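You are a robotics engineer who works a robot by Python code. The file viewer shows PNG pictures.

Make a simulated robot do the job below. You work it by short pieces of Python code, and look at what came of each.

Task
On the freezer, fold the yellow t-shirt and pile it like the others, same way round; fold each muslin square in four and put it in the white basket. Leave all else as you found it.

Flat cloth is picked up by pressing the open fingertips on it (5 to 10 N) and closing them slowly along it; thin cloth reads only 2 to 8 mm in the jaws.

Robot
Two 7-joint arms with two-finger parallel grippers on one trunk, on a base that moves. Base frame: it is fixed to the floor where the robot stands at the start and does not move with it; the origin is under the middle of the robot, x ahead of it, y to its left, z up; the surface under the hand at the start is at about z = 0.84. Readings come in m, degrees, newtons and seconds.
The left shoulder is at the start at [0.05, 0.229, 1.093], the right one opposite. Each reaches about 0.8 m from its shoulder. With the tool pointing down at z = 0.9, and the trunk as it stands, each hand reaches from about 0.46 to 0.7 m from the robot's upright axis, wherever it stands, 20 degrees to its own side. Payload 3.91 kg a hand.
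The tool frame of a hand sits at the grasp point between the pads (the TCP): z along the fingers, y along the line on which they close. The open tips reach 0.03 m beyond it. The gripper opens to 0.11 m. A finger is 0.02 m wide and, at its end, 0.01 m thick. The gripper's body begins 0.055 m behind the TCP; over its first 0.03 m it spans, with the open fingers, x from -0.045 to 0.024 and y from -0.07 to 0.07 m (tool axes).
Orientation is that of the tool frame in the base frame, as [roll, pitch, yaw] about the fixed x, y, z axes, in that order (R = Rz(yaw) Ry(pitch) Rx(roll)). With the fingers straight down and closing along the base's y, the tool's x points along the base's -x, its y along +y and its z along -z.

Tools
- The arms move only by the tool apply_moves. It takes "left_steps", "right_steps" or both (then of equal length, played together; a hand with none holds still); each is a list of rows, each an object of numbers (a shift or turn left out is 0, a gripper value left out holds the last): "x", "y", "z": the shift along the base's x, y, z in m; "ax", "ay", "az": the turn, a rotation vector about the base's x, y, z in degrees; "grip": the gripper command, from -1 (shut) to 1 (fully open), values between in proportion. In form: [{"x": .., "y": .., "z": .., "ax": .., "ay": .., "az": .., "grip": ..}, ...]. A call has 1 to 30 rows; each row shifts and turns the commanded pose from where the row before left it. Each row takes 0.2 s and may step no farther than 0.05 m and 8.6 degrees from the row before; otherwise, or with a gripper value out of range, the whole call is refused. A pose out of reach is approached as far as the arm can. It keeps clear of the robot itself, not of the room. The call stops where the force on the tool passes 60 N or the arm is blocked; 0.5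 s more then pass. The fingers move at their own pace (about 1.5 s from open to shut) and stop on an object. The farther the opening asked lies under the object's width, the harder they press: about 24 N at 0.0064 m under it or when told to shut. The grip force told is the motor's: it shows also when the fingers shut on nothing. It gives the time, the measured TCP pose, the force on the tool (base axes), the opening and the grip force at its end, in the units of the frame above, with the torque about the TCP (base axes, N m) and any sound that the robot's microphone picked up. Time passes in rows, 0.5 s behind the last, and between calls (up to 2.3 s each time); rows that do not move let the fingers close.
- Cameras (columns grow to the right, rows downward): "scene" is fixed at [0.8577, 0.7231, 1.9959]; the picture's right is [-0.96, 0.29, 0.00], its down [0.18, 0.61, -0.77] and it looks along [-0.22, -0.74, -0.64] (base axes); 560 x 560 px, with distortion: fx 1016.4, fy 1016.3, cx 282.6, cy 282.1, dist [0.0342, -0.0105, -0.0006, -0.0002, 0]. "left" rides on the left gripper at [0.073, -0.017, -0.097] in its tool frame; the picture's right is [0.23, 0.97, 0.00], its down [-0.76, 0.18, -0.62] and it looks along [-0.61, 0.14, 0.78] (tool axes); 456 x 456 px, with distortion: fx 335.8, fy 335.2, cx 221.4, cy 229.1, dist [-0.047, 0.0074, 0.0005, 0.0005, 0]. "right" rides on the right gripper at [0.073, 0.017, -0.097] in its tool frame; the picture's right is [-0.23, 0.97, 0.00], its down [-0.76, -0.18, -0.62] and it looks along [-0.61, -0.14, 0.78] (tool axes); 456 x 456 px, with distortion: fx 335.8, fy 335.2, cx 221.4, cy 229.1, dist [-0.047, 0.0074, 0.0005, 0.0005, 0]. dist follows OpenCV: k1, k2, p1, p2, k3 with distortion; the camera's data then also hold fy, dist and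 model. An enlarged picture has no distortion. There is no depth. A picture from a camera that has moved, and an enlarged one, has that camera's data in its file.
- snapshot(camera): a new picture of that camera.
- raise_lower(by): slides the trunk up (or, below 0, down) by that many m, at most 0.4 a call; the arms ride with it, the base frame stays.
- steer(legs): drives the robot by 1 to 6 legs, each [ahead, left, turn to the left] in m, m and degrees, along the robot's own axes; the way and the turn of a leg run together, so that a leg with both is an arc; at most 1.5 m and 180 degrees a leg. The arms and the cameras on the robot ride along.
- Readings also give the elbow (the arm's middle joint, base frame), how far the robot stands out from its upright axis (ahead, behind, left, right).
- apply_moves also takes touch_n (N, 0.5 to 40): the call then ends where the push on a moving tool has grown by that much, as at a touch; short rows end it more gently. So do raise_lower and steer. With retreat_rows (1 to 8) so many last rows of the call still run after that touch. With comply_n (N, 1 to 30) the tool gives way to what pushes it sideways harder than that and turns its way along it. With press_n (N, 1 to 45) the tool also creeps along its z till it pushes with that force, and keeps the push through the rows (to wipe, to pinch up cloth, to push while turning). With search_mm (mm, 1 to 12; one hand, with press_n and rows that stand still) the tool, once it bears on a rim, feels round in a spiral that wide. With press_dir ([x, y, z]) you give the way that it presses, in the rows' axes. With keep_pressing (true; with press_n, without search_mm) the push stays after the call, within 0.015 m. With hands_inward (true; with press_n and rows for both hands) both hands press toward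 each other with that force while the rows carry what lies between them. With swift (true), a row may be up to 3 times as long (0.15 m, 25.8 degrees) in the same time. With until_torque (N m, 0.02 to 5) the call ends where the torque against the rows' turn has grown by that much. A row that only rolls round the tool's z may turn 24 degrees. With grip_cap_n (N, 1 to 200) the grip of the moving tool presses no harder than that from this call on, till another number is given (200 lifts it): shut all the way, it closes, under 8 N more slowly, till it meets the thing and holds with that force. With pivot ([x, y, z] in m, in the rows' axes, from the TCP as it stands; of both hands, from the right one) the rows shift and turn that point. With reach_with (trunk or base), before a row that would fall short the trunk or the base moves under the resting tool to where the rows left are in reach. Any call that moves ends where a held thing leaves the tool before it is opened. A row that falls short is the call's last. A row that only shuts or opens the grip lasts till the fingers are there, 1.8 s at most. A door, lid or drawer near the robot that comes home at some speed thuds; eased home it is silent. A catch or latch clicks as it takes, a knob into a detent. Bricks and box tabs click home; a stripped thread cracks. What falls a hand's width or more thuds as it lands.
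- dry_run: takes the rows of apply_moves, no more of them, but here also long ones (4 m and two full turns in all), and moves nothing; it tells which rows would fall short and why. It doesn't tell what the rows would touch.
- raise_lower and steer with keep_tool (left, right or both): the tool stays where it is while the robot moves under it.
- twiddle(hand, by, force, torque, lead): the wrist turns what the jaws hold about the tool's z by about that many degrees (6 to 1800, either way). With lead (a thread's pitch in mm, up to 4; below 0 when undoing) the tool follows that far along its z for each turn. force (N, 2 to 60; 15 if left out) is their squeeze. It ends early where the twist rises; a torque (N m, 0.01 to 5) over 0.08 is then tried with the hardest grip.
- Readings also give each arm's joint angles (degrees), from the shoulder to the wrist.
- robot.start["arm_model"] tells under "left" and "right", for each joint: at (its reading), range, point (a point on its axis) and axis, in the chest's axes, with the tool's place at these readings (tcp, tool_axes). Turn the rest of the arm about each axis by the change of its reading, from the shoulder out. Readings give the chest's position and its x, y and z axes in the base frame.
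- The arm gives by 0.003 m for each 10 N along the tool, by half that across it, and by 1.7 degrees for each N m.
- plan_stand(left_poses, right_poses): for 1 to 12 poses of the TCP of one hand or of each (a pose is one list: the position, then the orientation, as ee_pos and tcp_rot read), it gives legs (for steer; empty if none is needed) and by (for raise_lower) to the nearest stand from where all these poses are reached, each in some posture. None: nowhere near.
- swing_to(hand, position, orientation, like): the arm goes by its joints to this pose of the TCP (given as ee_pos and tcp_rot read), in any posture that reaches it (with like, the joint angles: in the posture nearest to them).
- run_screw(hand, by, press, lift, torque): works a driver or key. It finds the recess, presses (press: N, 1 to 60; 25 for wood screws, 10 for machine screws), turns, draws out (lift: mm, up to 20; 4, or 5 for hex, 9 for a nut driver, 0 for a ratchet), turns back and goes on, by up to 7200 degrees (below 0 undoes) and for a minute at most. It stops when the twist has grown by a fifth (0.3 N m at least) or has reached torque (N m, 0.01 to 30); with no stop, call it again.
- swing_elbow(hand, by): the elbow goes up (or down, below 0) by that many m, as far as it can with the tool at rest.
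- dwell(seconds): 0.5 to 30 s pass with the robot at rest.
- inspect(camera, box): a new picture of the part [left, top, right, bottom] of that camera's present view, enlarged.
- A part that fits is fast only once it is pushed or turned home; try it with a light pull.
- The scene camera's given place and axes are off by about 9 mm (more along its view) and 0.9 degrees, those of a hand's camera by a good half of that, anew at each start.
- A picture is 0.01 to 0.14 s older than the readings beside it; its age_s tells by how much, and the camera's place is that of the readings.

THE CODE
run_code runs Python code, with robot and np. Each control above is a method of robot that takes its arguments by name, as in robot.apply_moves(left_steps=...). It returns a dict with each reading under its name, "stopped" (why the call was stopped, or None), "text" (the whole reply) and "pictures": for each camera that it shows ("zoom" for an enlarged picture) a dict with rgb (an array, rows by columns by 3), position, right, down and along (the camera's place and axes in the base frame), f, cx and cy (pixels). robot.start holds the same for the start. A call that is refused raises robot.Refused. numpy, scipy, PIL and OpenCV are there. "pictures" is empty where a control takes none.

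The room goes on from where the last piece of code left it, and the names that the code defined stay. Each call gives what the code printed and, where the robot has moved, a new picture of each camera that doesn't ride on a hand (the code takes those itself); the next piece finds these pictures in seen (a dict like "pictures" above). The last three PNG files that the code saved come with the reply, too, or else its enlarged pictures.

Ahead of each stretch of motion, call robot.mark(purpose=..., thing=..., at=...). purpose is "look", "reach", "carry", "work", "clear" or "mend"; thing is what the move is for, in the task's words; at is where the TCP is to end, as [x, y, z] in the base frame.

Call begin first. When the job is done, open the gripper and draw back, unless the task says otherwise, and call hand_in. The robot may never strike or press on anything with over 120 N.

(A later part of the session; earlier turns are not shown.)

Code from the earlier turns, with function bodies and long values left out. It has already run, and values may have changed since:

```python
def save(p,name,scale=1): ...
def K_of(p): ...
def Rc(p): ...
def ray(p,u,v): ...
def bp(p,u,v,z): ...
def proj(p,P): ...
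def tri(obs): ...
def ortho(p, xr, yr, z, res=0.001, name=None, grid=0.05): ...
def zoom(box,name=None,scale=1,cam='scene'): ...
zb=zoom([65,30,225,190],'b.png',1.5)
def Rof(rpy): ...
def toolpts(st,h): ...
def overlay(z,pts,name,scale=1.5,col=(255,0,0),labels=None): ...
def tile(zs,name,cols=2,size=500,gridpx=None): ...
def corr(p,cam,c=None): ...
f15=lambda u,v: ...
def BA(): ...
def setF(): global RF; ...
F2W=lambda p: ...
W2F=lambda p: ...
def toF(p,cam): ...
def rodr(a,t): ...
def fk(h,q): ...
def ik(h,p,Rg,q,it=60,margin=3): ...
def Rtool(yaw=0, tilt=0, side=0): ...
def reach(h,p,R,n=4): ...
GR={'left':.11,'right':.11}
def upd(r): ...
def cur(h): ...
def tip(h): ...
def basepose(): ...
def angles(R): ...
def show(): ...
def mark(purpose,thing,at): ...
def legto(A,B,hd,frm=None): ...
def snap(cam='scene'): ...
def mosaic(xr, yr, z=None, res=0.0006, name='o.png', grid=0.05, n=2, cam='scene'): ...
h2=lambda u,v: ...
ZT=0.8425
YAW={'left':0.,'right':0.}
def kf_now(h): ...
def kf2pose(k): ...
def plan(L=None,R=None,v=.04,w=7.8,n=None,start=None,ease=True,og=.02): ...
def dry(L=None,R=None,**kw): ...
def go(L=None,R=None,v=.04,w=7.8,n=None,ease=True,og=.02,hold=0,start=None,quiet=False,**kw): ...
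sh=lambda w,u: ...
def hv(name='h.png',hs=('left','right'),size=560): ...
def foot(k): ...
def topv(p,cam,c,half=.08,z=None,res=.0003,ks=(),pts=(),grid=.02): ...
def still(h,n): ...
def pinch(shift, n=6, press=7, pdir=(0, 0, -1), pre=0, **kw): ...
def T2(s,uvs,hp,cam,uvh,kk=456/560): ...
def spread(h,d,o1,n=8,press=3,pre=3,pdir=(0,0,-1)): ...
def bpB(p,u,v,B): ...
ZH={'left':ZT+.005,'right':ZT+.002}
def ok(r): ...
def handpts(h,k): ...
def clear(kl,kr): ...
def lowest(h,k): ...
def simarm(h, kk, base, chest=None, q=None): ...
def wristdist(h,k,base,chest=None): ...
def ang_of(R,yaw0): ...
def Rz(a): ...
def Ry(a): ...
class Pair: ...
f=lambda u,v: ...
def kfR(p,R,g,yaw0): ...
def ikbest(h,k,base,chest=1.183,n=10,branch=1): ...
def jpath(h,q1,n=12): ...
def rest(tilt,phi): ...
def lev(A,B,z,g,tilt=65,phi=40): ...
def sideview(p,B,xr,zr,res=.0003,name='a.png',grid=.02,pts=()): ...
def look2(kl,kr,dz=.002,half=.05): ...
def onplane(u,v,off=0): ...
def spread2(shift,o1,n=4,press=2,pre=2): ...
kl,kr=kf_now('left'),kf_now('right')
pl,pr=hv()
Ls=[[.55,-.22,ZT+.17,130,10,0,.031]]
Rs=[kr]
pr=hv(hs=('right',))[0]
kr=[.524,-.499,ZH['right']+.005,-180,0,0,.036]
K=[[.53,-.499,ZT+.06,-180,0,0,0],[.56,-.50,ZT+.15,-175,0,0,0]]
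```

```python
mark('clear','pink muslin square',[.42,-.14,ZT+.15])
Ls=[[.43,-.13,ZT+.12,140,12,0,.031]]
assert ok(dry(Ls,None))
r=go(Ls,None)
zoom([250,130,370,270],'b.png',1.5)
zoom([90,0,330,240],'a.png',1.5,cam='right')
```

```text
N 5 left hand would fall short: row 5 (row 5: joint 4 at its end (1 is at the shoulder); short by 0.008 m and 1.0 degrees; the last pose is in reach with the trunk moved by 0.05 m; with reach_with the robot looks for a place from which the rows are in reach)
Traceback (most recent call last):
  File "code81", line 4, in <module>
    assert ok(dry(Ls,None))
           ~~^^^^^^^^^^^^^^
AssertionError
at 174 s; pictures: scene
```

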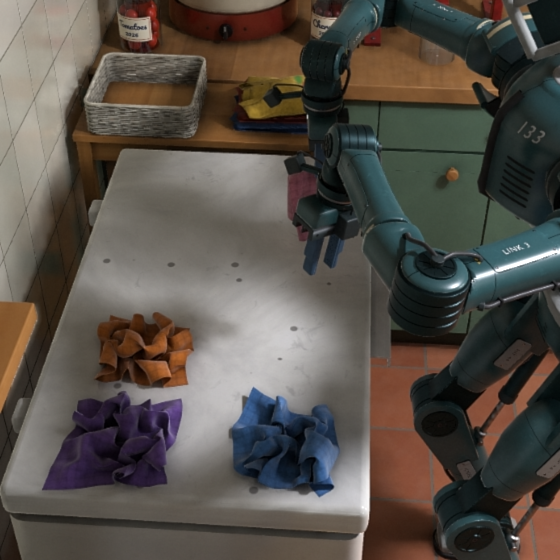

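```python
Ls=[[.44,-.13,ZT+.11,130,0,0,.031]]
assert ok(dry(Ls,None))
r=go(Ls,None)
zoom([250,130,370,270],'b.png',1.5)
zoom([90,0,330,240],'a.png',1.5,cam='right')
```

```text
N 5 every row is in reach
t 175.5 stopped None base [ 0.146 -0.346  8.3  ] chest 1.1835 out [0.48, 0.3, 0.53, 0.53]
  left tip [ 0.4401 -0.1304  0.9525] ang [129.8   0.2  -0.2] F [-0.2 -0.2  0. ] w 0.0301 gf 0.1 q [87.9, 53.5, -90.3, 134.1, -92.4, 89.1, 22.1] el [0.33 0.15 1.18]
  right tip [ 0.5597 -0.5014  0.9881] ang [-1.749e+02 -3.000e-01 -1.000e-01] F [ 0.3 -0.6 -0.1] w 0.0023 gf 21.0 q [91.7, 55.7, -87.2, 120.4, -86.7, 93.4, 68.0] el [ 0.45 -0.78  1.19]
at 176 s; pictures: scene, b.png, a.png
```

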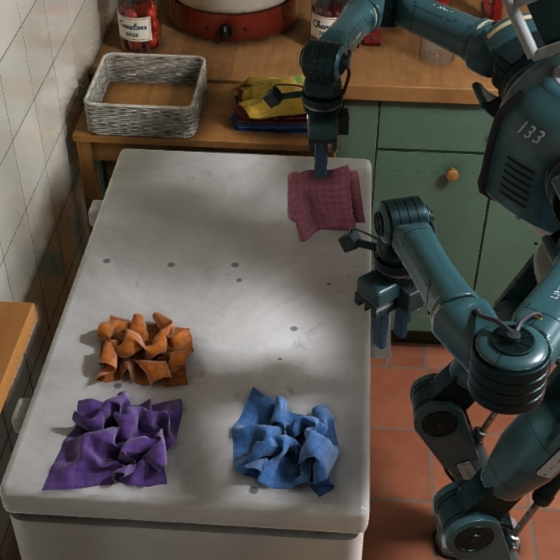

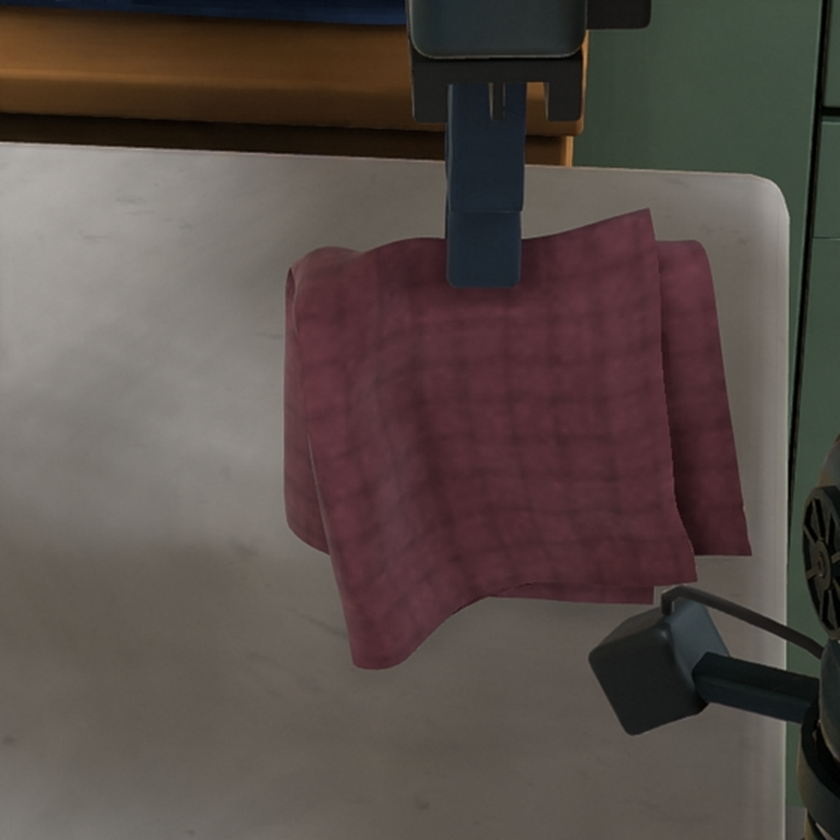

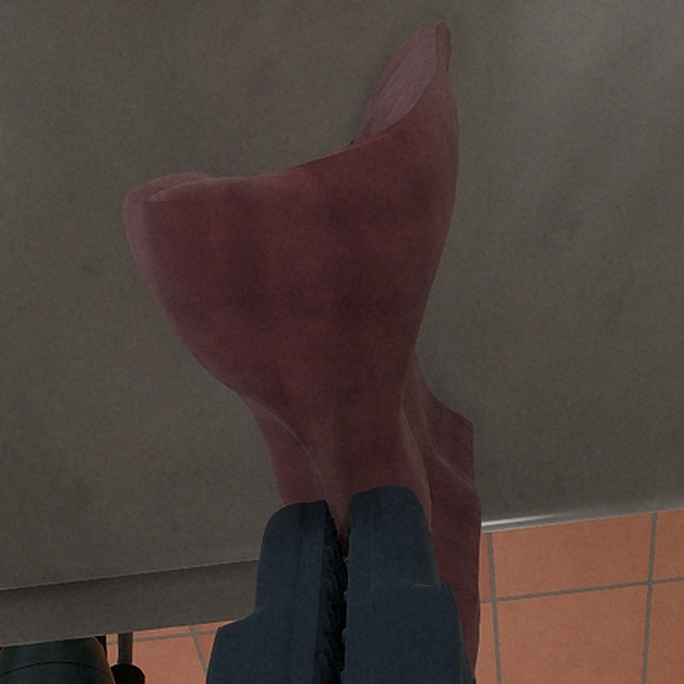

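```python
K=[[.66,-.52,ZT+.145,-125,15,0,0],[.735,-.53,ZT+.125,-90,30,0,0],[.70,-.53,ZT+.092,-90,32,0,0],[.655,-.53,ZT+.052,-90,32,0,0],[.61,-.53,ZT+.02,-90,32,0,0]]
assert ok(dry(None,K))
mark('work','pink muslin square',[.595,-.53,ZT+.045])
r=go(None,K,v=.028)
pr=hv(hs=('right',))[0]
zoom([190,160,330,280],'b.png',1.5)
q,im=mosaic((0.54,0.78),(-0.66,-0.42),ZT+.006,res=.0003,grid=.02)
```

```text
N 20 every row is in reach
t 180.6 stopped None base [ 0.146 -0.346  8.3  ] chest 1.1839 out [0.44, 0.3, 0.53, 0.56]
  left tip [ 0.4403 -0.1305  0.9526] ang [129.8   0.3  -0.2] F [-0.  -0.2  0. ] w 0.0301 gf 0.0 q [87.8, 53.5, -90.3, 134.1, -92.5, 89.1, 22.1] el [0.33 0.15 1.18]
  right tip [ 0.61   -0.5296  0.8623] ang [-90.2  32.2  -0.1] F [ 0.2 -0.2 -0.5] w 0.0023 gf 20.9 q [74.5, 62.3, -103.0, 129.2, -146.8, 71.3, -0.4] el [ 0.42 -0.81  1.14]
at 181 s; pictures: scene, h.png, b.png, o.png
```

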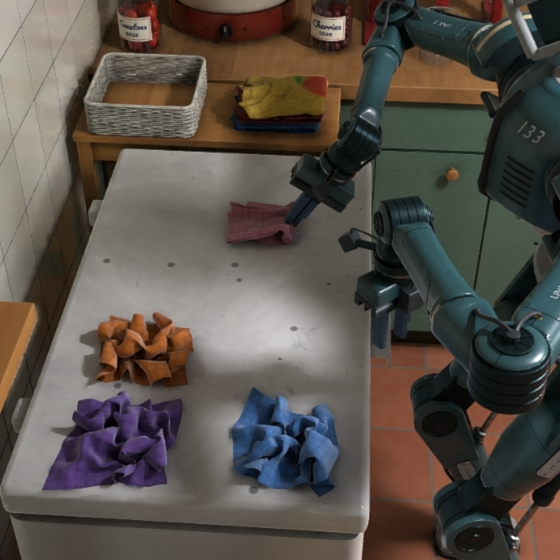

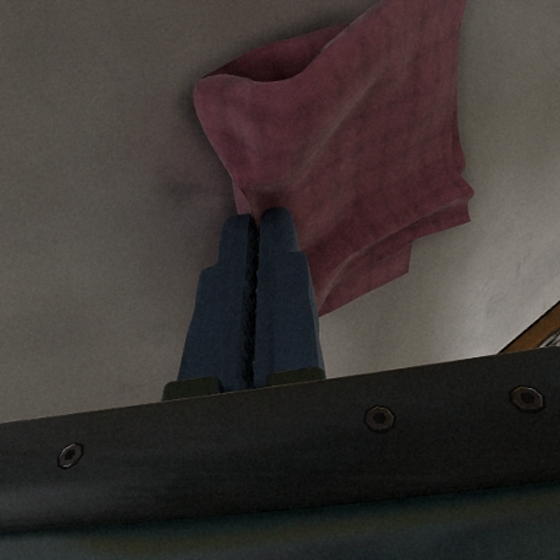

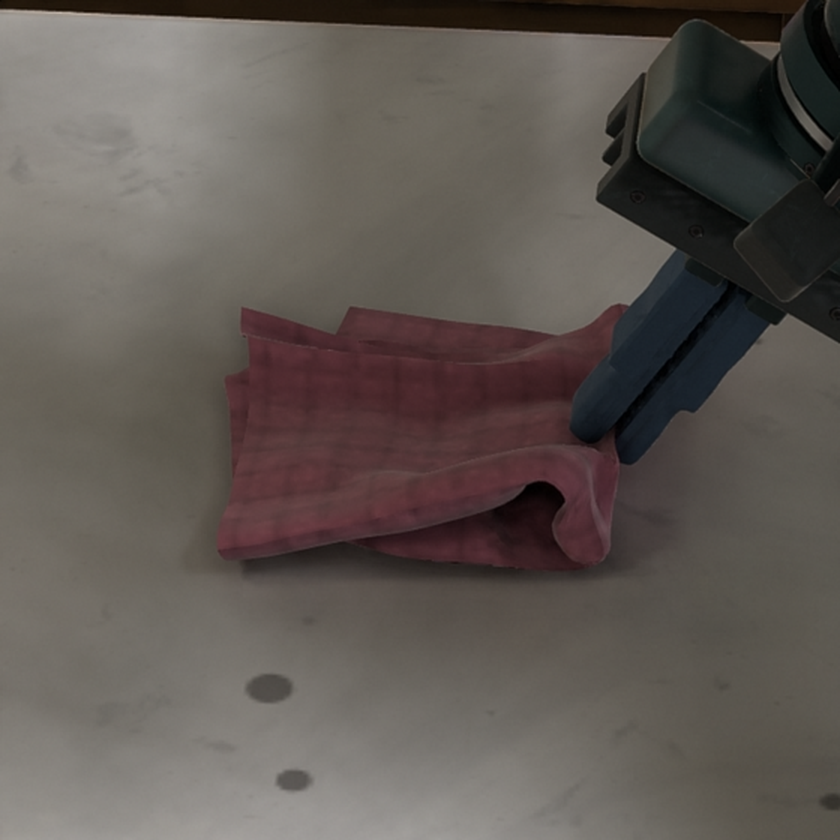

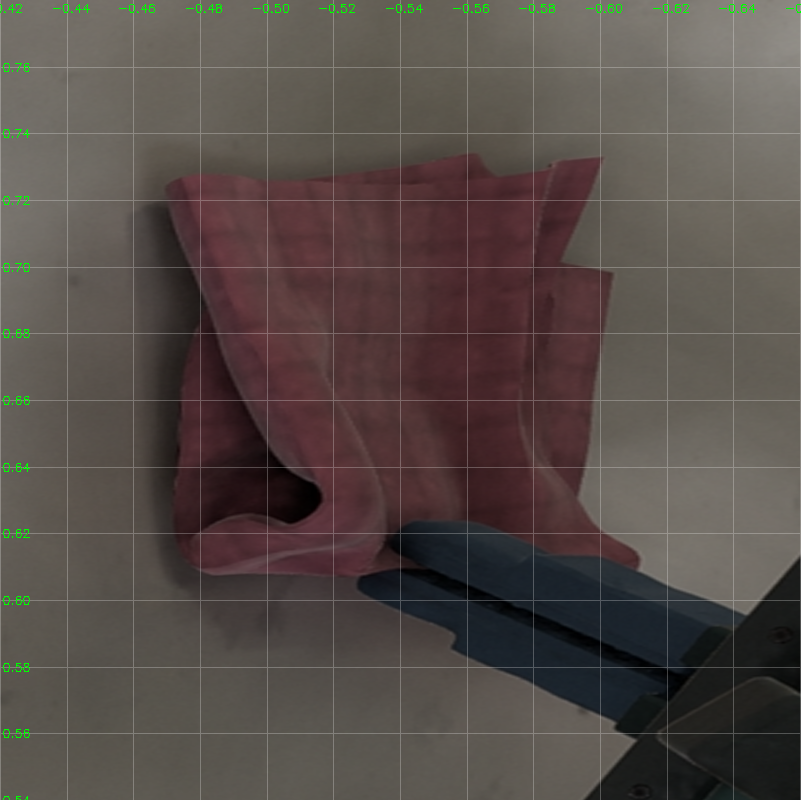

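```python
Rs=[[.64,-.53,ZT+.08,-90,15,0,0],[.63,-.53,ZT+.15,-90,0,0,0]]
Ls=[[.52,-.25,ZT+.15,105,0,-35,.05],[.63,-.42,ZT+.158,90,0,-75,.075]]
print(clear([.63,-.492,ZT+.14,90,0,-75,.07],Rs[-1]),lowest('left',[.63,-.492,ZT+.14,90,0,-75,.07])-ZT)
assert ok(dry(Ls+[[.63,-.492,ZT+.142,90,0,-75,.075]],Rs+Rs[-1:]))
mark('mend','pink muslin square',[.63,-.463,ZT+.15])
r=go(Ls,Rs,v=.035)
pl,pr=hv()
zoom([220,110,360,270],'b.png',1.5)
```

```text
0.028516402730198342 0.11853295665070618
N 17 every row is in reach
t 183.4 stopped None base [ 0.146 -0.346  8.3  ] chest 1.1843 out [0.55, 0.3, 0.37, 0.53]
  left tip [ 0.6291 -0.4207  1.0002] ang [ 90.   -0.2 -74.8] F [0.1 0.9 0.1] w 0.0751 gf 0.1 q [57.3, 16.8, -64.5, 80.5, -61.0, 49.4, -65.5] el [ 0.41 -0.    1.03]
  right tip [ 0.63   -0.53    0.9925] ang [-90.    0.2  -0.2] F [ 0.3 -0.4 -0.3] w 0.0023 gf 20.8 q [94.0, 54.4, -90.0, 105.4, -87.2, 92.6, -30.8] el [ 0.46 -0.78  1.2 ]
at 184 s; pictures: scene, h.png, b.png
```

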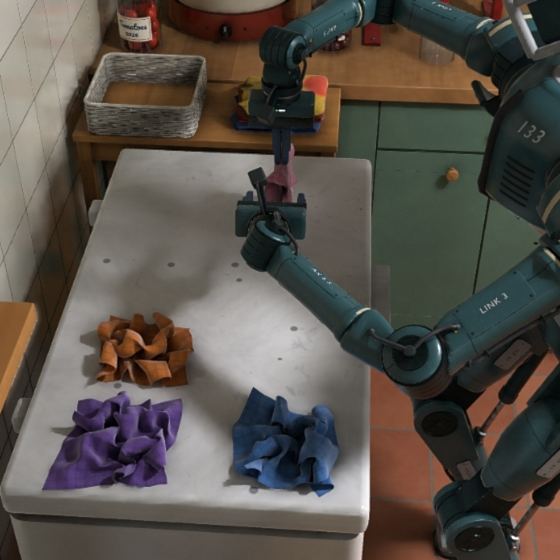

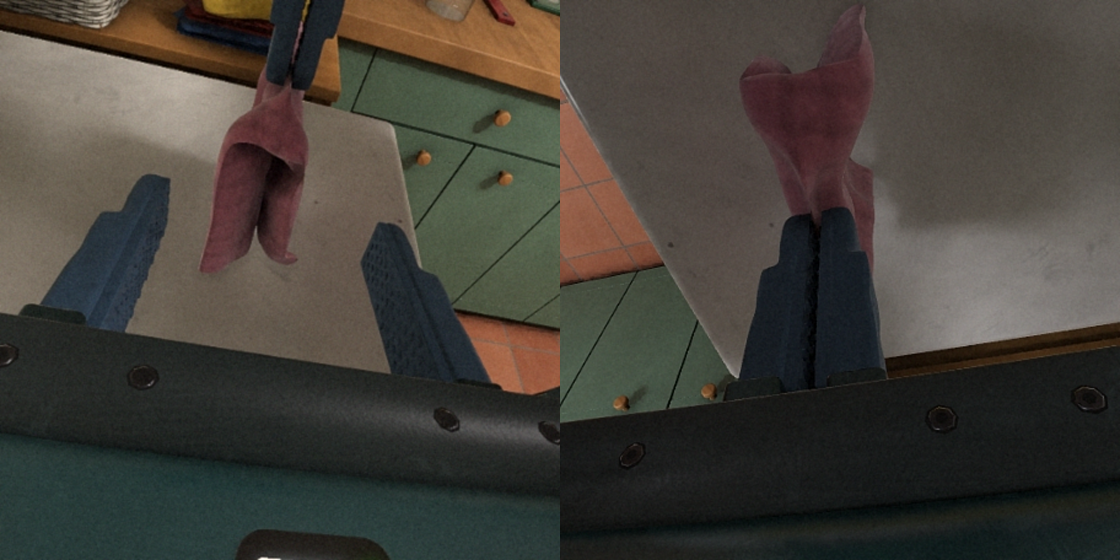

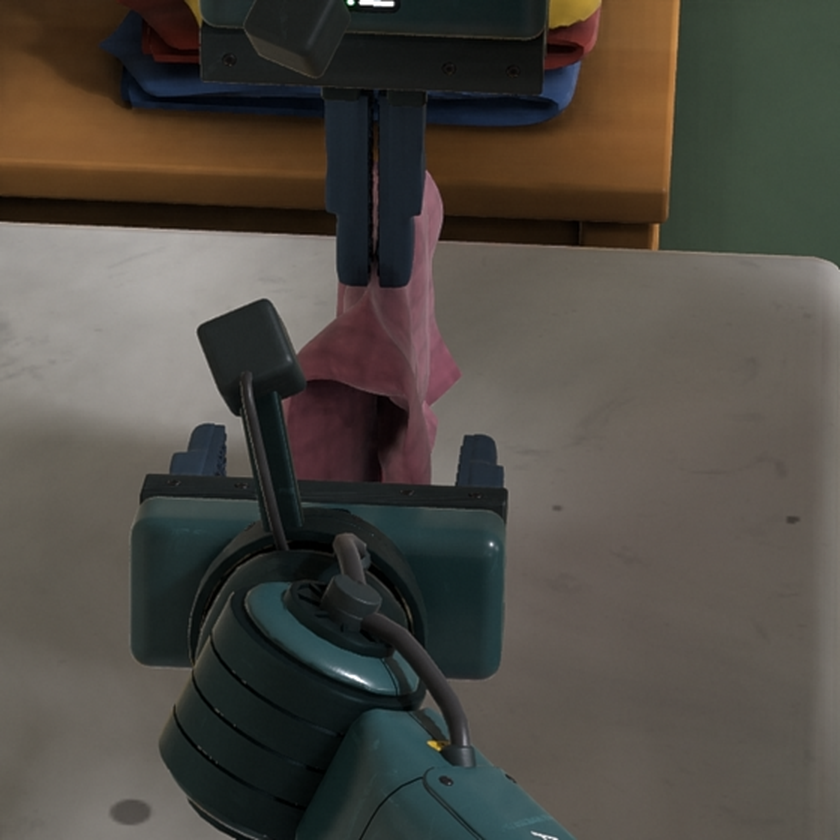

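```python
k=456/560
PL,PR=toF(pl,'left'),toF(pr,'right')
for nm,a,b in(('top',(262,146),(255,69)),('nearlobe',(304,166),(183,80)),('farlobe',(225,150),(305,55))):
    X,e=tri([(PL,a[0]*k,a[1]*k),(PR,b[0]*k,b[1]*k)]);print(nm,(X-[0,0,ZT]).round(4),e[0])
print(proj(PL,[tip('right')])/k)
```

```text
top [ 0.6381 -0.4757  0.1497] 0.0030799453713927878
nearlobe [ 0.6162 -0.4747  0.1442] 0.0027832764891864916
farlobe [ 0.6536 -0.4766  0.1427] 0.002249676040897881
[[277.74126761  87.99379903]]
at 184 s; pictures: none, as the robot has not moved
```

```python
r=go([[.633,-.502,ZT+.141,90,0,-70,.07]],None,v=.025,quiet=True)
r=upd(robot.apply_moves(left_steps=[dict(grip=-1)]));GR['left']=0;show()
hv('a.png')
r=go([[.633,-.498,ZT+.142,90,0,-70,.04],[.633,-.43,ZT+.165,90,0,-70,.05]],None,v=.03,og=.015)
pl,pr=hv()
zoom([220,110,360,270],'b.png',1.5)
```

```text
t 189.2 stopped None base [ 0.146 -0.346  8.3  ] chest 1.1843 out [0.54, 0.3, 0.3, 0.53]
  left tip [ 0.631  -0.5022  0.9835] ang [ 90.   -0.5 -70.2] F [-4.   0.7  0.4] w 0.0031 gf 24.2 q [61.5, 4.6, -70.8, 71.7, -67.1, 45.1, -60.1] el [ 0.44 -0.07  1.04]
  right tip [ 0.6317 -0.53    0.9929] ang [-90.2   0.6  -0.2] F [ 4.8 -0.1 -0.1] w 0.0023 gf 21.4 q [94.0, 54.5, -89.9, 105.4, -87.5, 92.4, -30.6] el [ 0.46 -0.78  1.2 ]
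t 192.4 stopped None base [ 0.146 -0.346  8.3  ] chest 1.1843 out [0.55, 0.3, 0.37, 0.53]
  left tip [ 0.6357 -0.4294  1.0074] ang [ 90.5   0.7 -69.7] F [0.3 0.3 0.4] w 0.0497 gf 0.1 q [62.4, 15.8, -67.9, 80.6, -65.0, 48.6, -58.0] el [ 0.43 -0.01  1.05]
  right tip [ 0.6299 -0.5302  0.9926] ang [-90.    0.2  -0.2] F [ 0.1 -0.1  0. ] w 0.0023 gf 20.4 q [94.0, 54.4, -90.0, 105.4, -87.2, 92.6, -30.7] el [ 0.46 -0.78  1.2 ]
at 193 s; pictures: scene, a.png, h.png, b.png
```

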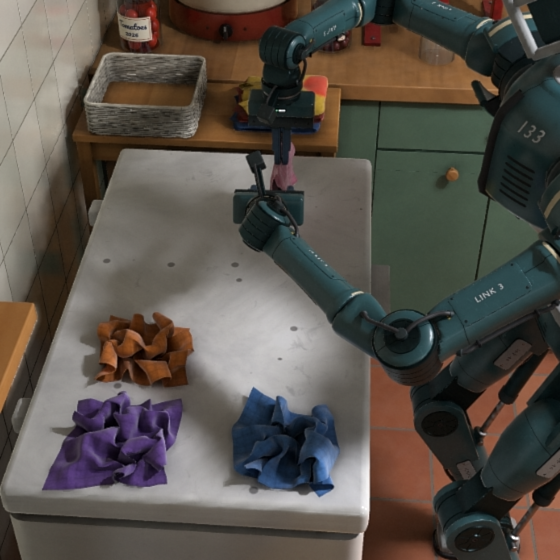

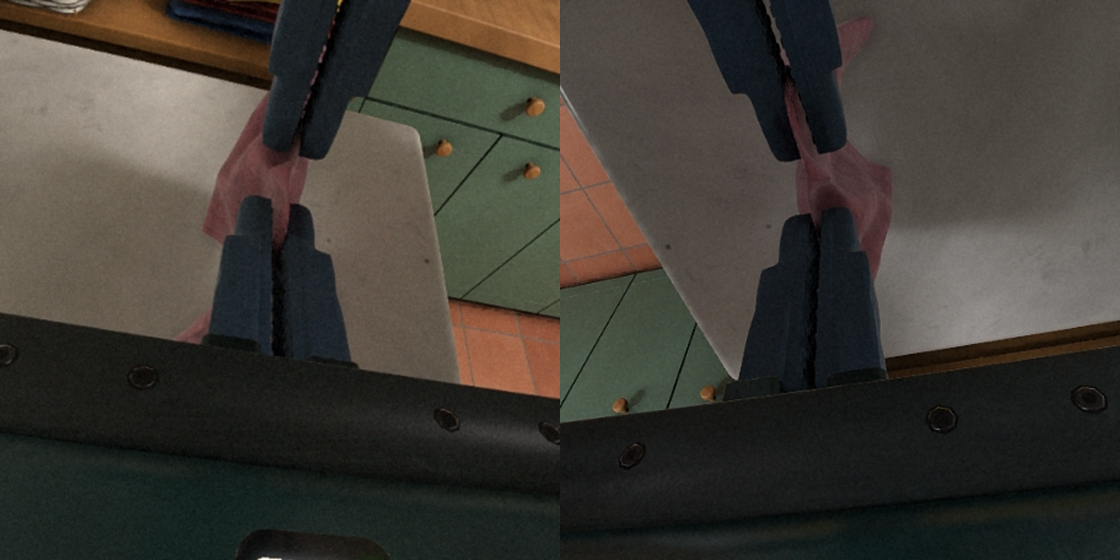

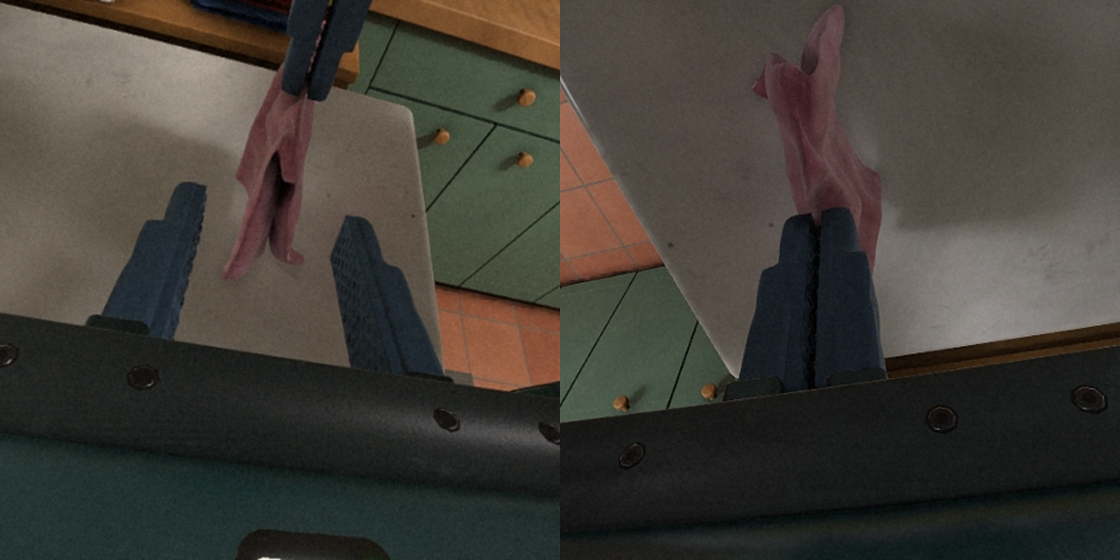

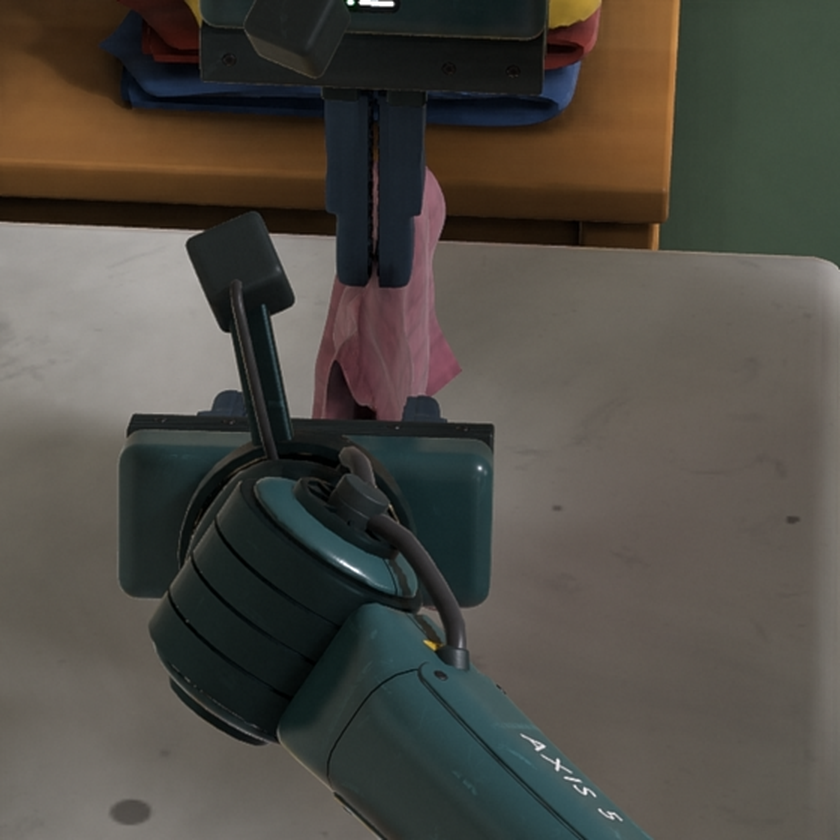

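```python
mark('clear','pink muslin square',[.52,-.15,ZT+.16])
Ls=[[.52,-.15,ZT+.14,95,0,-25,.031]]
assert ok(dry(Ls,None))
r=go(Ls,None,quiet=True)
mark('carry','pink muslin square',[.93,-.995,ZT+.05])
upd(robot.steer(legs=[legto(0.15,-0.755,55)])); show()
q=toF(zb,'scene')
for nm,(u,v) in dict(nbl=(128,535),nbr=(665,562),ffl=(235,272),ffr=(690,285)).items(): print(nm,bp(q,*f15(u,v),ZT).round(3))
for h in(.065,.075,.085):
    print(h,[bp(q,*f15(u,v),ZT+h)[:2].round(3).tolist() for u,v in((390,402),(470,127),(160,235),(708,270))])
```

```text
N 9 every row is in reach
t 198.9 stopped None base [ 0.15  -0.753 54.8  ] chest 1.1852 out [0.51, 0.3, 0.54, 0.53]
  left tip [ 0.2638 -0.3489  0.9827] ang [138.3  17.8 -17.9] F [-0.6  0.4  0.1] w 0.0308 gf 0.0 q [79.2, 56.6, -77.7, 115.5, -77.5, 76.4, -36.7] el [-0.1  -0.29  1.15]
  right tip [ 0.6152 -0.53    0.9924] ang [-43.5   0.3   0. ] F [ 0.4  0.1 -0.2] w 0.0023 gf 20.8 q [93.9, 54.4, -90.0, 105.4, -87.3, 92.5, -30.7] el [ 0.68 -0.82  1.2 ]
nbl [ 1.056 -0.833  0.842]
nbr [ 0.838 -0.831  0.842]
ffl [ 1.055 -1.048  0.842]
ffr [ 0.857 -1.052  0.842]
0.065 [[0.945, -0.836], [0.95, -1.064], [1.063, -0.961], [0.834, -0.95]]
0.075 [[0.941, -0.819], [0.947, -1.045], [1.058, -0.943], [0.831, -0.932]]
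0.085 [[0.938, -0.803], [0.943, -1.026], [1.053, -0.925], [0.828, -0.915]]
at 199 s; pictures: scene
```

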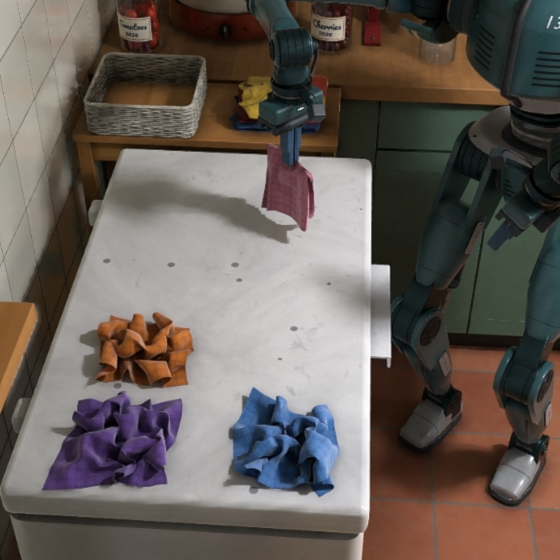

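```python
YAW['right']=-43.5;YAW['left']=138
K1=[[.78,-.64,ZT+.155,-115,4,0,0],[.922,-.775,ZT+.15,-180,8,5,0]]
K2=[[.925,-.86,ZT+.125,-180,8,12,0],[.925,-.91,ZT+.08,-180,8,18,0],[.925,-.955,ZT+.045,-180,8,20,0],[.925,-.995,ZT+.022,-180,8,20,0]]
print([round(wristdist('right',k,basepose()),3) for k in K1+K2])
assert ok(dry(None,K1+K2))
r=go(None,K1)
pr=snap('right');save(pr,'a.png',2)
zoom([60,20,260,220],'b.png',1.5)
```

```text
[np.float64(0.449), np.float64(0.529), np.float64(0.532), np.float64(0.548), np.float64(0.568), np.float64(0.586)]
N 31 every row is in reach
t 203.6 stopped None base [ 0.15  -0.753 54.8  ] chest 1.1852 out [0.48, 0.3, 0.54, 0.72]
  left tip [ 0.2639 -0.3492  0.9828] ang [138.3  17.8 -17.9] F [-0.6  0.6  0. ] w 0.0308 gf 0.2 q [79.2, 56.6, -77.7, 115.4, -77.5, 76.4, -36.7] el [-0.1  -0.29  1.15]
  right tip [ 0.9223 -0.7753  0.9927] ang [-179.8    8.2    5. ] F [ 0.1  0.1 -0.1] w 0.0022 gf 20.2 q [88.8, 82.8, -83.8, 68.5, -93.5, 85.1, 40.6] el [ 0.65 -0.97  1.19]
at 204 s; pictures: scene, a.png, b.png
```

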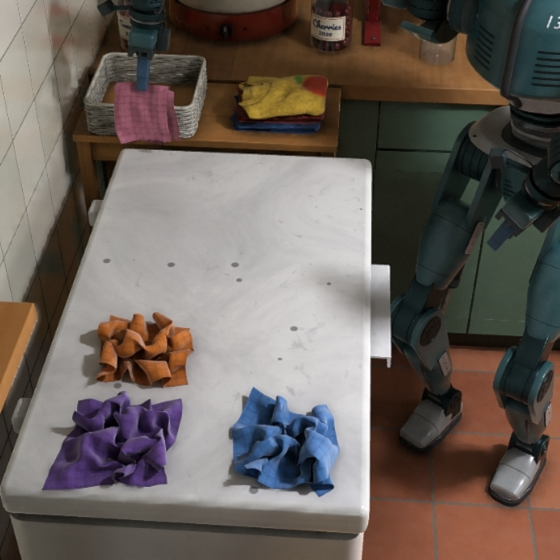

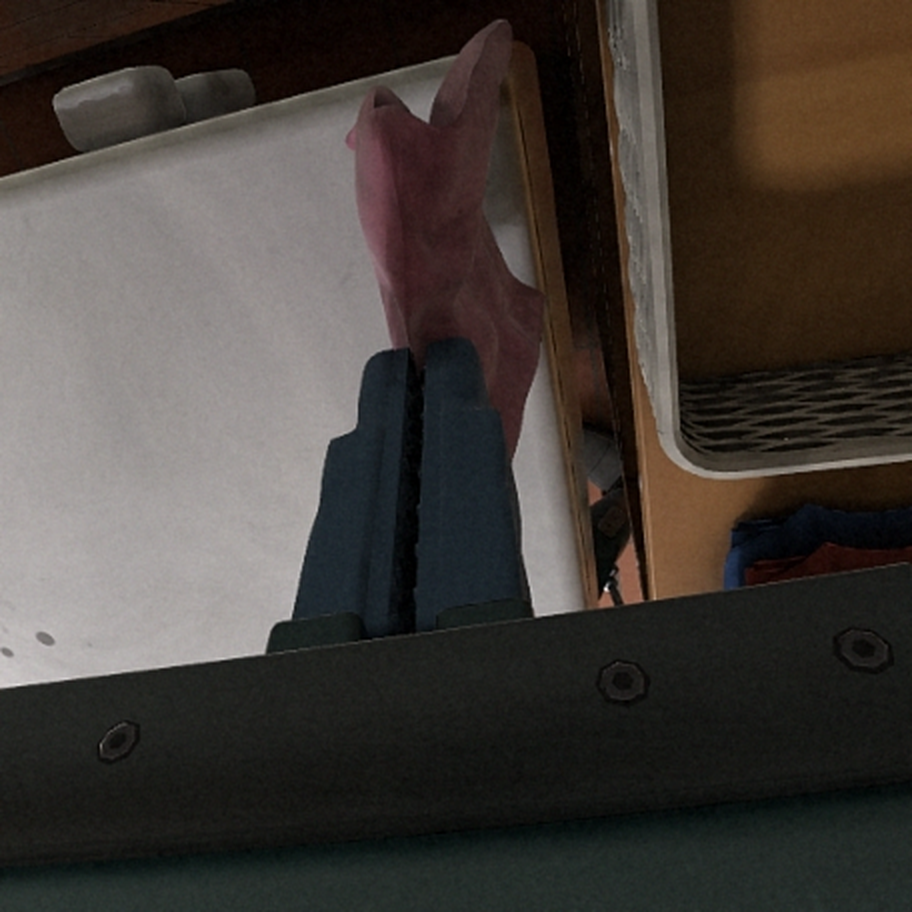

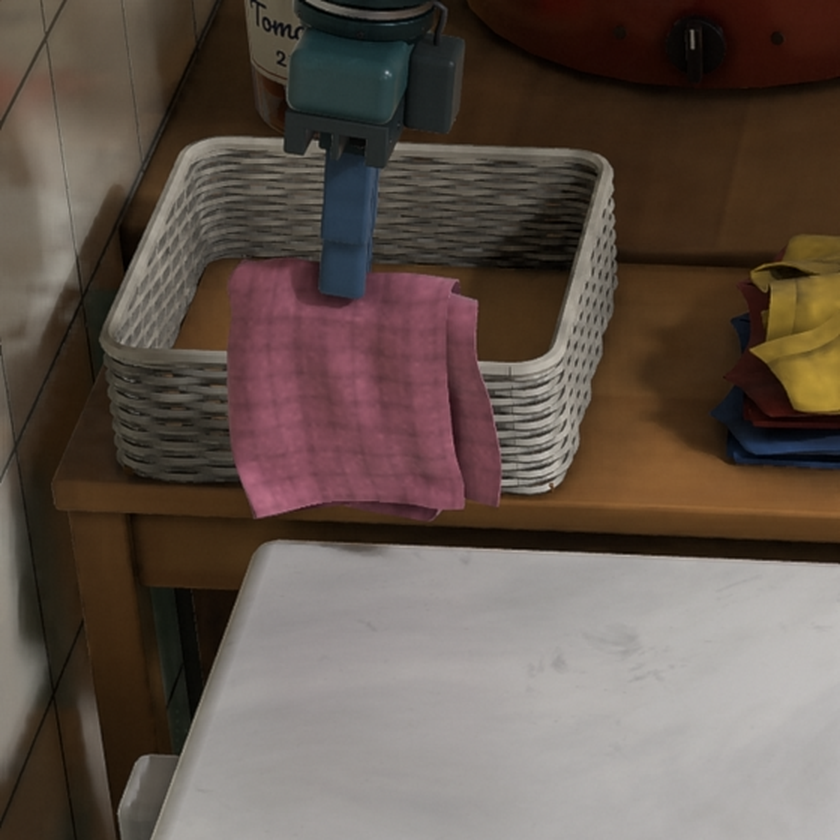

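```python
X,e=tri([(toF(pr,'right'),*h2(684,455)),(toF(zb,'scene'),*f15(655,400))]);print((X-[0,0,ZT]).round(4),e)
K2=[[.936,-.86,ZT+.125,-180,8,12,0],[.938,-.91,ZT+.08,-180,8,18,0],[.938,-.955,ZT+.045,-180,9,20,0],[.938,-.993,ZT+.026,-180,10,20,0]]
print([round(wristdist('right',k,basepose()),3) for k in K2])
assert ok(dry(None,K2)) and abs(X[1]+.835)<.012 and abs(X[2]-ZT-.068)<.012
r=go(None,K2,v=.026)
pr=snap('right');save(pr,'a.png',2)
zoom([70,10,230,170],'b.png',1.5)
```

```text
[ 0.8415 -0.8421  0.0664] [0.0010787727611892984, 0.001078772761189095]
[np.float64(0.543), np.float64(0.561), np.float64(0.576), np.float64(0.59)]
N 8 every row is in reach
t 207.2 stopped None base [ 0.15  -0.753 54.8  ] chest 1.1852 out [0.46, 0.3, 0.54, 0.88]
  left tip [ 0.2639 -0.3492  0.9828] ang [138.3  17.8 -17.9] F [-0.7  0.5  0.3] w 0.0308 gf 0.1 q [79.2, 56.6, -77.7, 115.4, -77.5, 76.4, -36.7] el [-0.1  -0.29  1.15]
  right tip [ 0.9379 -0.9934  0.8681] ang [179.9   9.8  20. ] F [0.3 0.1 0.3] w 0.0022 gf 20.3 q [69.7, 92.6, -108.9, 39.0, -33.4, 61.1, -14.3] el [ 0.62 -1.02  1.18]
at 207 s; pictures: scene, a.png, b.png
```

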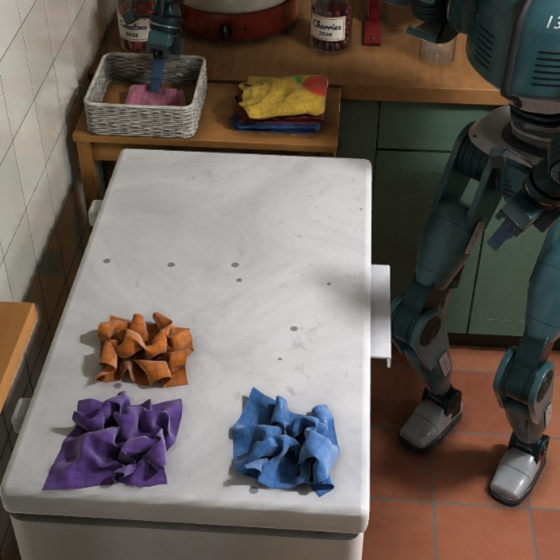

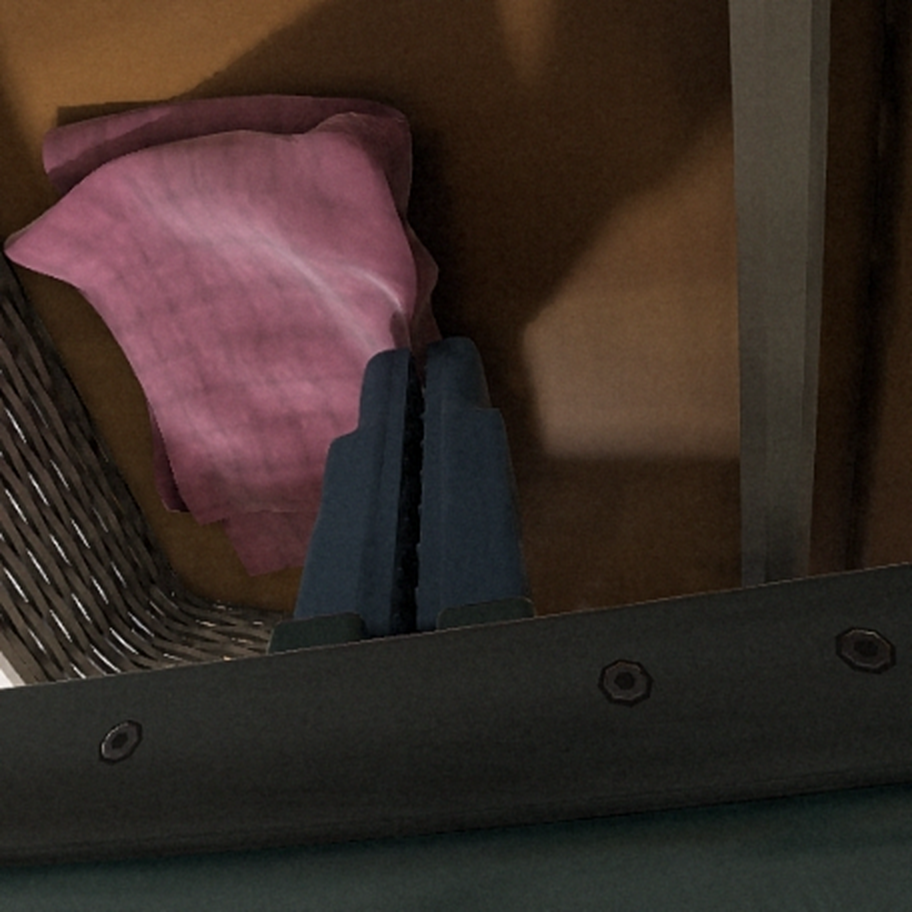

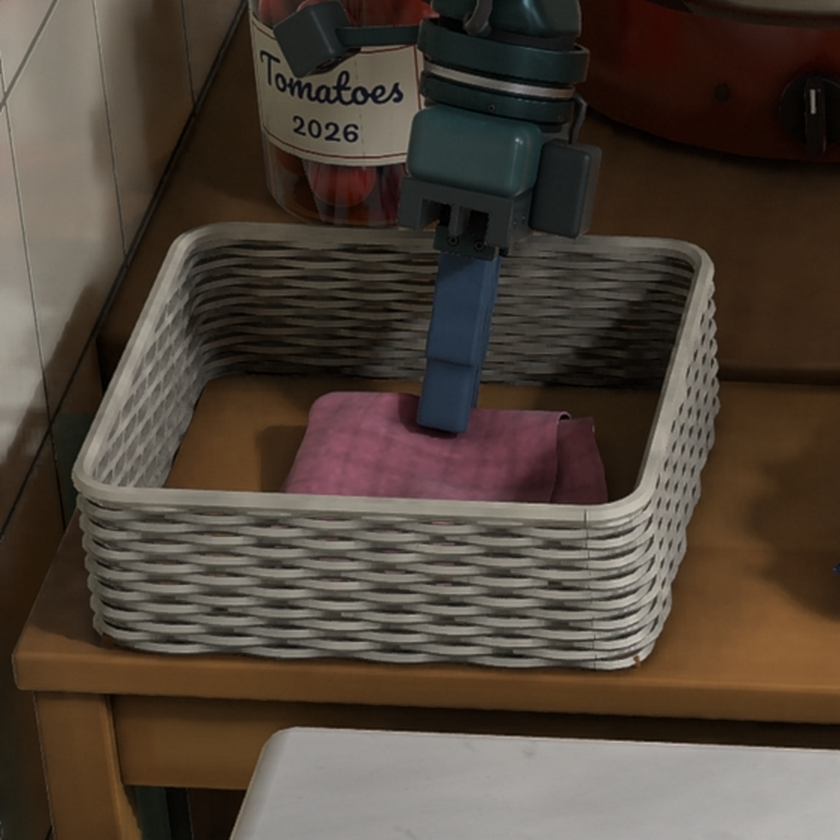

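```python
r=go(None,[[.938,-.996,ZT+.015,-180,10,19,0]],v=.02,quiet=True)
mark('clear','pink muslin square',[.90,-.92,ZT+.16])
r=go(None,[[.938,-.994,ZT+.016,-180,10,17,.02]],og=.01,hold=1,quiet=True)
r=go(None,[[.936,-.996,ZT+.05,-180,10,12,.022],[.915,-.93,ZT+.13,-180,8,0,.031]],v=.035)
pr=snap('right');save(pr,'a.png',2)
zoom([70,10,230,170],'b.png',1.5)
tile([topv(pr,'right',(.94,-.94),z=ZT+.01,half=.11,res=.0003)],'c.png',cols=1,size=733)
```

```text
!! right off by 0.0051 t: 207.6
left_ee_pos: [0.115, -0.408, 1.0099]
left_tcp_rot: [177.7, -25.1, -59.3]
left_wrist_force: [-0.4, 0.9, -0.1]
left_moment: [-0.12, -0.06, -0.01]
left_gripper_width: 0.0308
left_gripper_force: 0.1
left_joint angles: [79.2, 56.6, -77.7, 115.4, -77.5, 76.4, -36.7]
left_elbow: [-0.1991, -0.2321, 1.1549]
right_ee_pos: [0.5099, -1.2736, 0.8905]
right_tcp_rot: [-161.4, -9.2, -24.5]
right_wrist_fo
!! right off by 0.0055 t: 208.3
left_ee_pos: [0.1146, -0.4085, 1.0098]
left_tcp_rot: [177.7, -25.1, -59.4]
left_wrist_force: [-0.2, 0.8, 0.2]
left_moment: [-0.1, -0.03, -0.02]
left_gripper_width: 0.0308
left_gripper_force: 0.0
left_joint angles: [79.2, 56.6, -77.7, 115.4, -77.5, 76.4, -36.7]
left_elbow: [-0.1991, -0.2321, 1.1549]
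right_ee_pos: [0.5097, -1.2749, 0.8883]
right_tcp_rot: [-163.5, -9.5, -24.0]
right_wrist_fo
t 209.9 stopped None base [ 0.15  -0.753 54.8  ] chest 1.1853 out [0.46, 0.3, 0.54, 0.8]
  left tip [ 0.2636 -0.3493  0.9828] ang [138.3  17.8 -17.9] F [-0.3  0.4 -0.3] w 0.0308 gf 0.2 q [79.3, 56.5, -77.7, 115.4, -77.5, 76.4, -36.7] el [-0.1  -0.29  1.15]
  right tip [ 0.9153 -0.9233  0.9667] ang [-179.6    8.2    1.2] F [0.4 0.  0. ] w 0.0313 gf 0.0 q [71.3, 98.4, -75.7, 69.7, -88.6, 79.2, 26.3] el [ 0.61 -1.04  1.2 ]
!! right off by 0.0088 t: 209.9
left_ee_pos: [0.1155, -0.4091, 1.01]
left_tcp_rot: [177.7, -25.0, -59.3]
left_wrist_force: [-0.1, 0.5, -0.3]
left_moment: [-0.08, -0.04, -0.01]
left_gripper_width: 0.0308
left_gripper_force: 0.2
left_joint angles: [79.3, 56.5, -77.7, 115.4, -77.5, 76.4, -36.7]
left_elbow: [-0.1991, -0.2321, 1.1549]
right_ee_pos: [0.5194, -1.1891, 0.9964]
right_tcp_rot: [-178.8, -8.2, -20.8]
right_wrist_fo
at 210 s; pictures: scene, a.png, b.png, c.png
```

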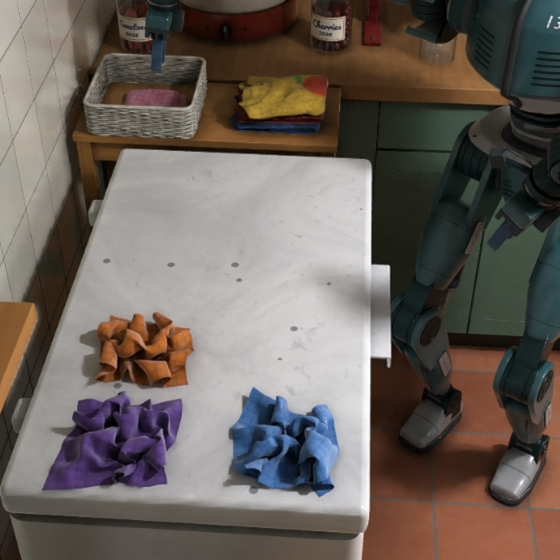

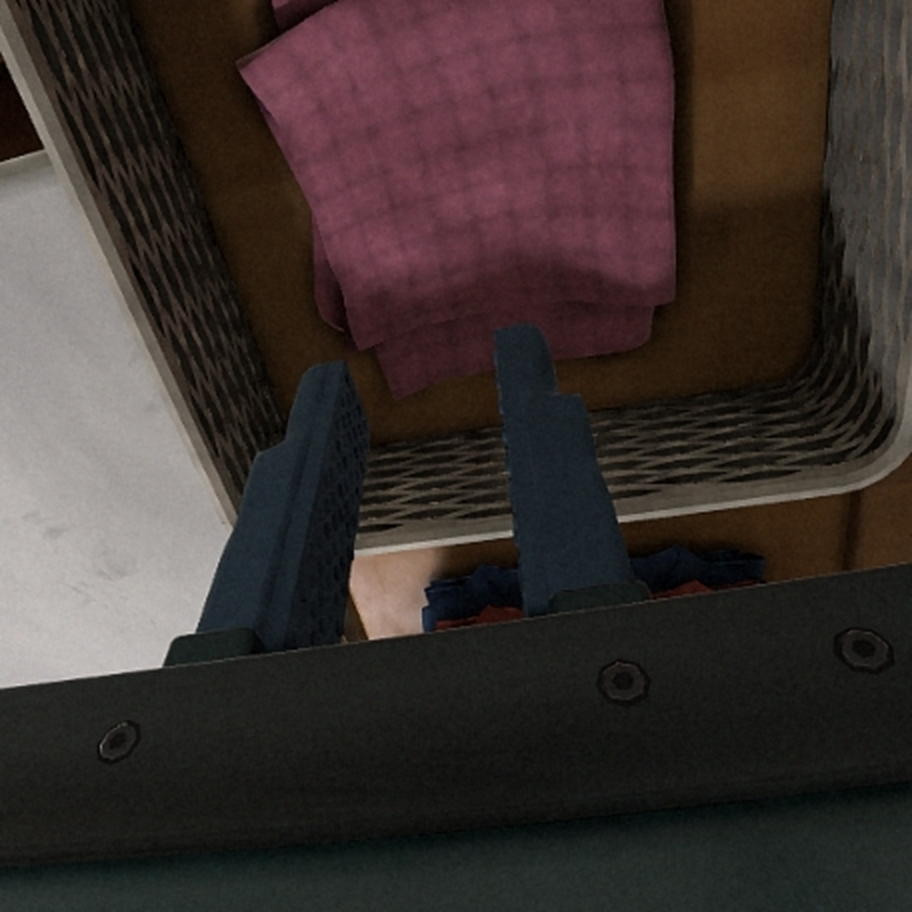

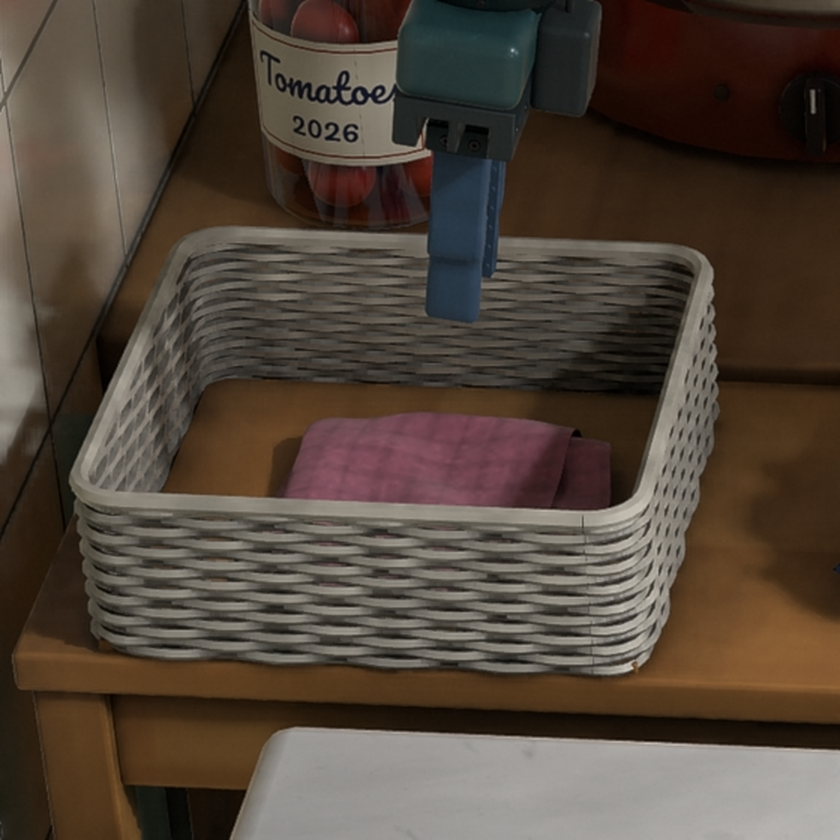

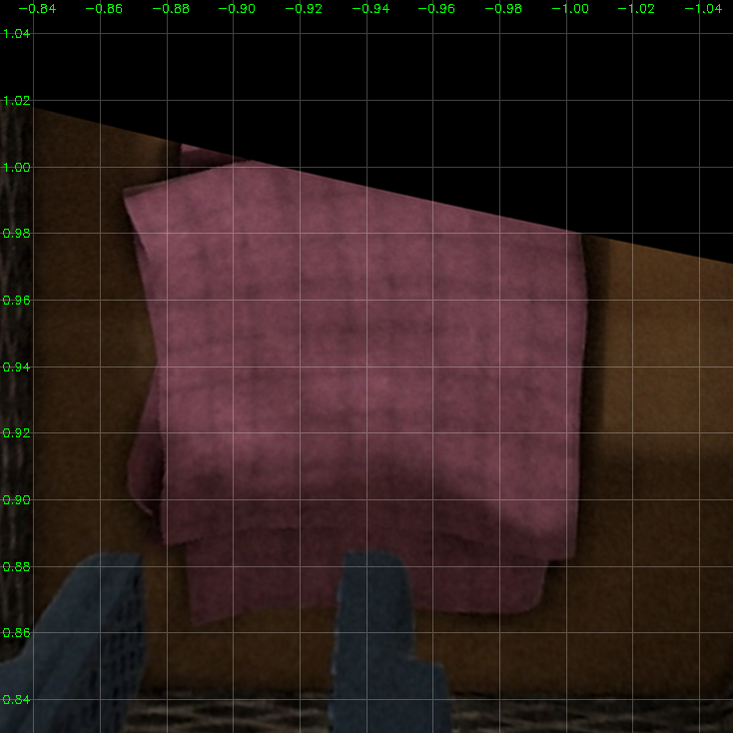

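```python
mark('reach','orange muslin square',[.78,-.23,ZT+.03])
K=[[.80,-.70,ZT+.16,-120,8,8,.03],[.66,-.45,ZT+.14,-35,0,0,.029]]
K[1]=kfR(K[1][:3],Rz(55)@Rtool(-90,5,22),.029,-35)
assert ok(dry(None,K))
r=go(None,K,quiet=True)
upd(robot.steer(legs=[legto(0.157,-0.19,3)])); show()
zoom([85,285,215,415],'b.png',1.5)
pl,pr=hv()
```

```text
N 20 every row is in reach
t 219.4 stopped None base [ 0.16  -0.188  2.7  ] chest 1.1854 out [0.59, 0.3, 0.54, 0.52]
  left tip [ 0.5504 -0.0313  0.983 ] ang [ 89.6  -2.5 -25. ] F [0.1 0.6 0. ] w 0.0308 gf 0.1 q [79.3, 56.6, -77.7, 115.4, -77.4, 76.4, -36.7] el [0.37 0.3  1.16]
  right tip [ 0.7138 -0.4055  0.9821] ang [-87.2   3.8  22.1] F [ 0.4 -0.2  0.1] w 0.0283 gf 0.0 q [75.8, 50.2, -68.3, 83.3, -84.2, 83.9, -58.4] el [ 0.44 -0.63  1.14]
at 219 s; pictures: scene, b.png, h.png
```

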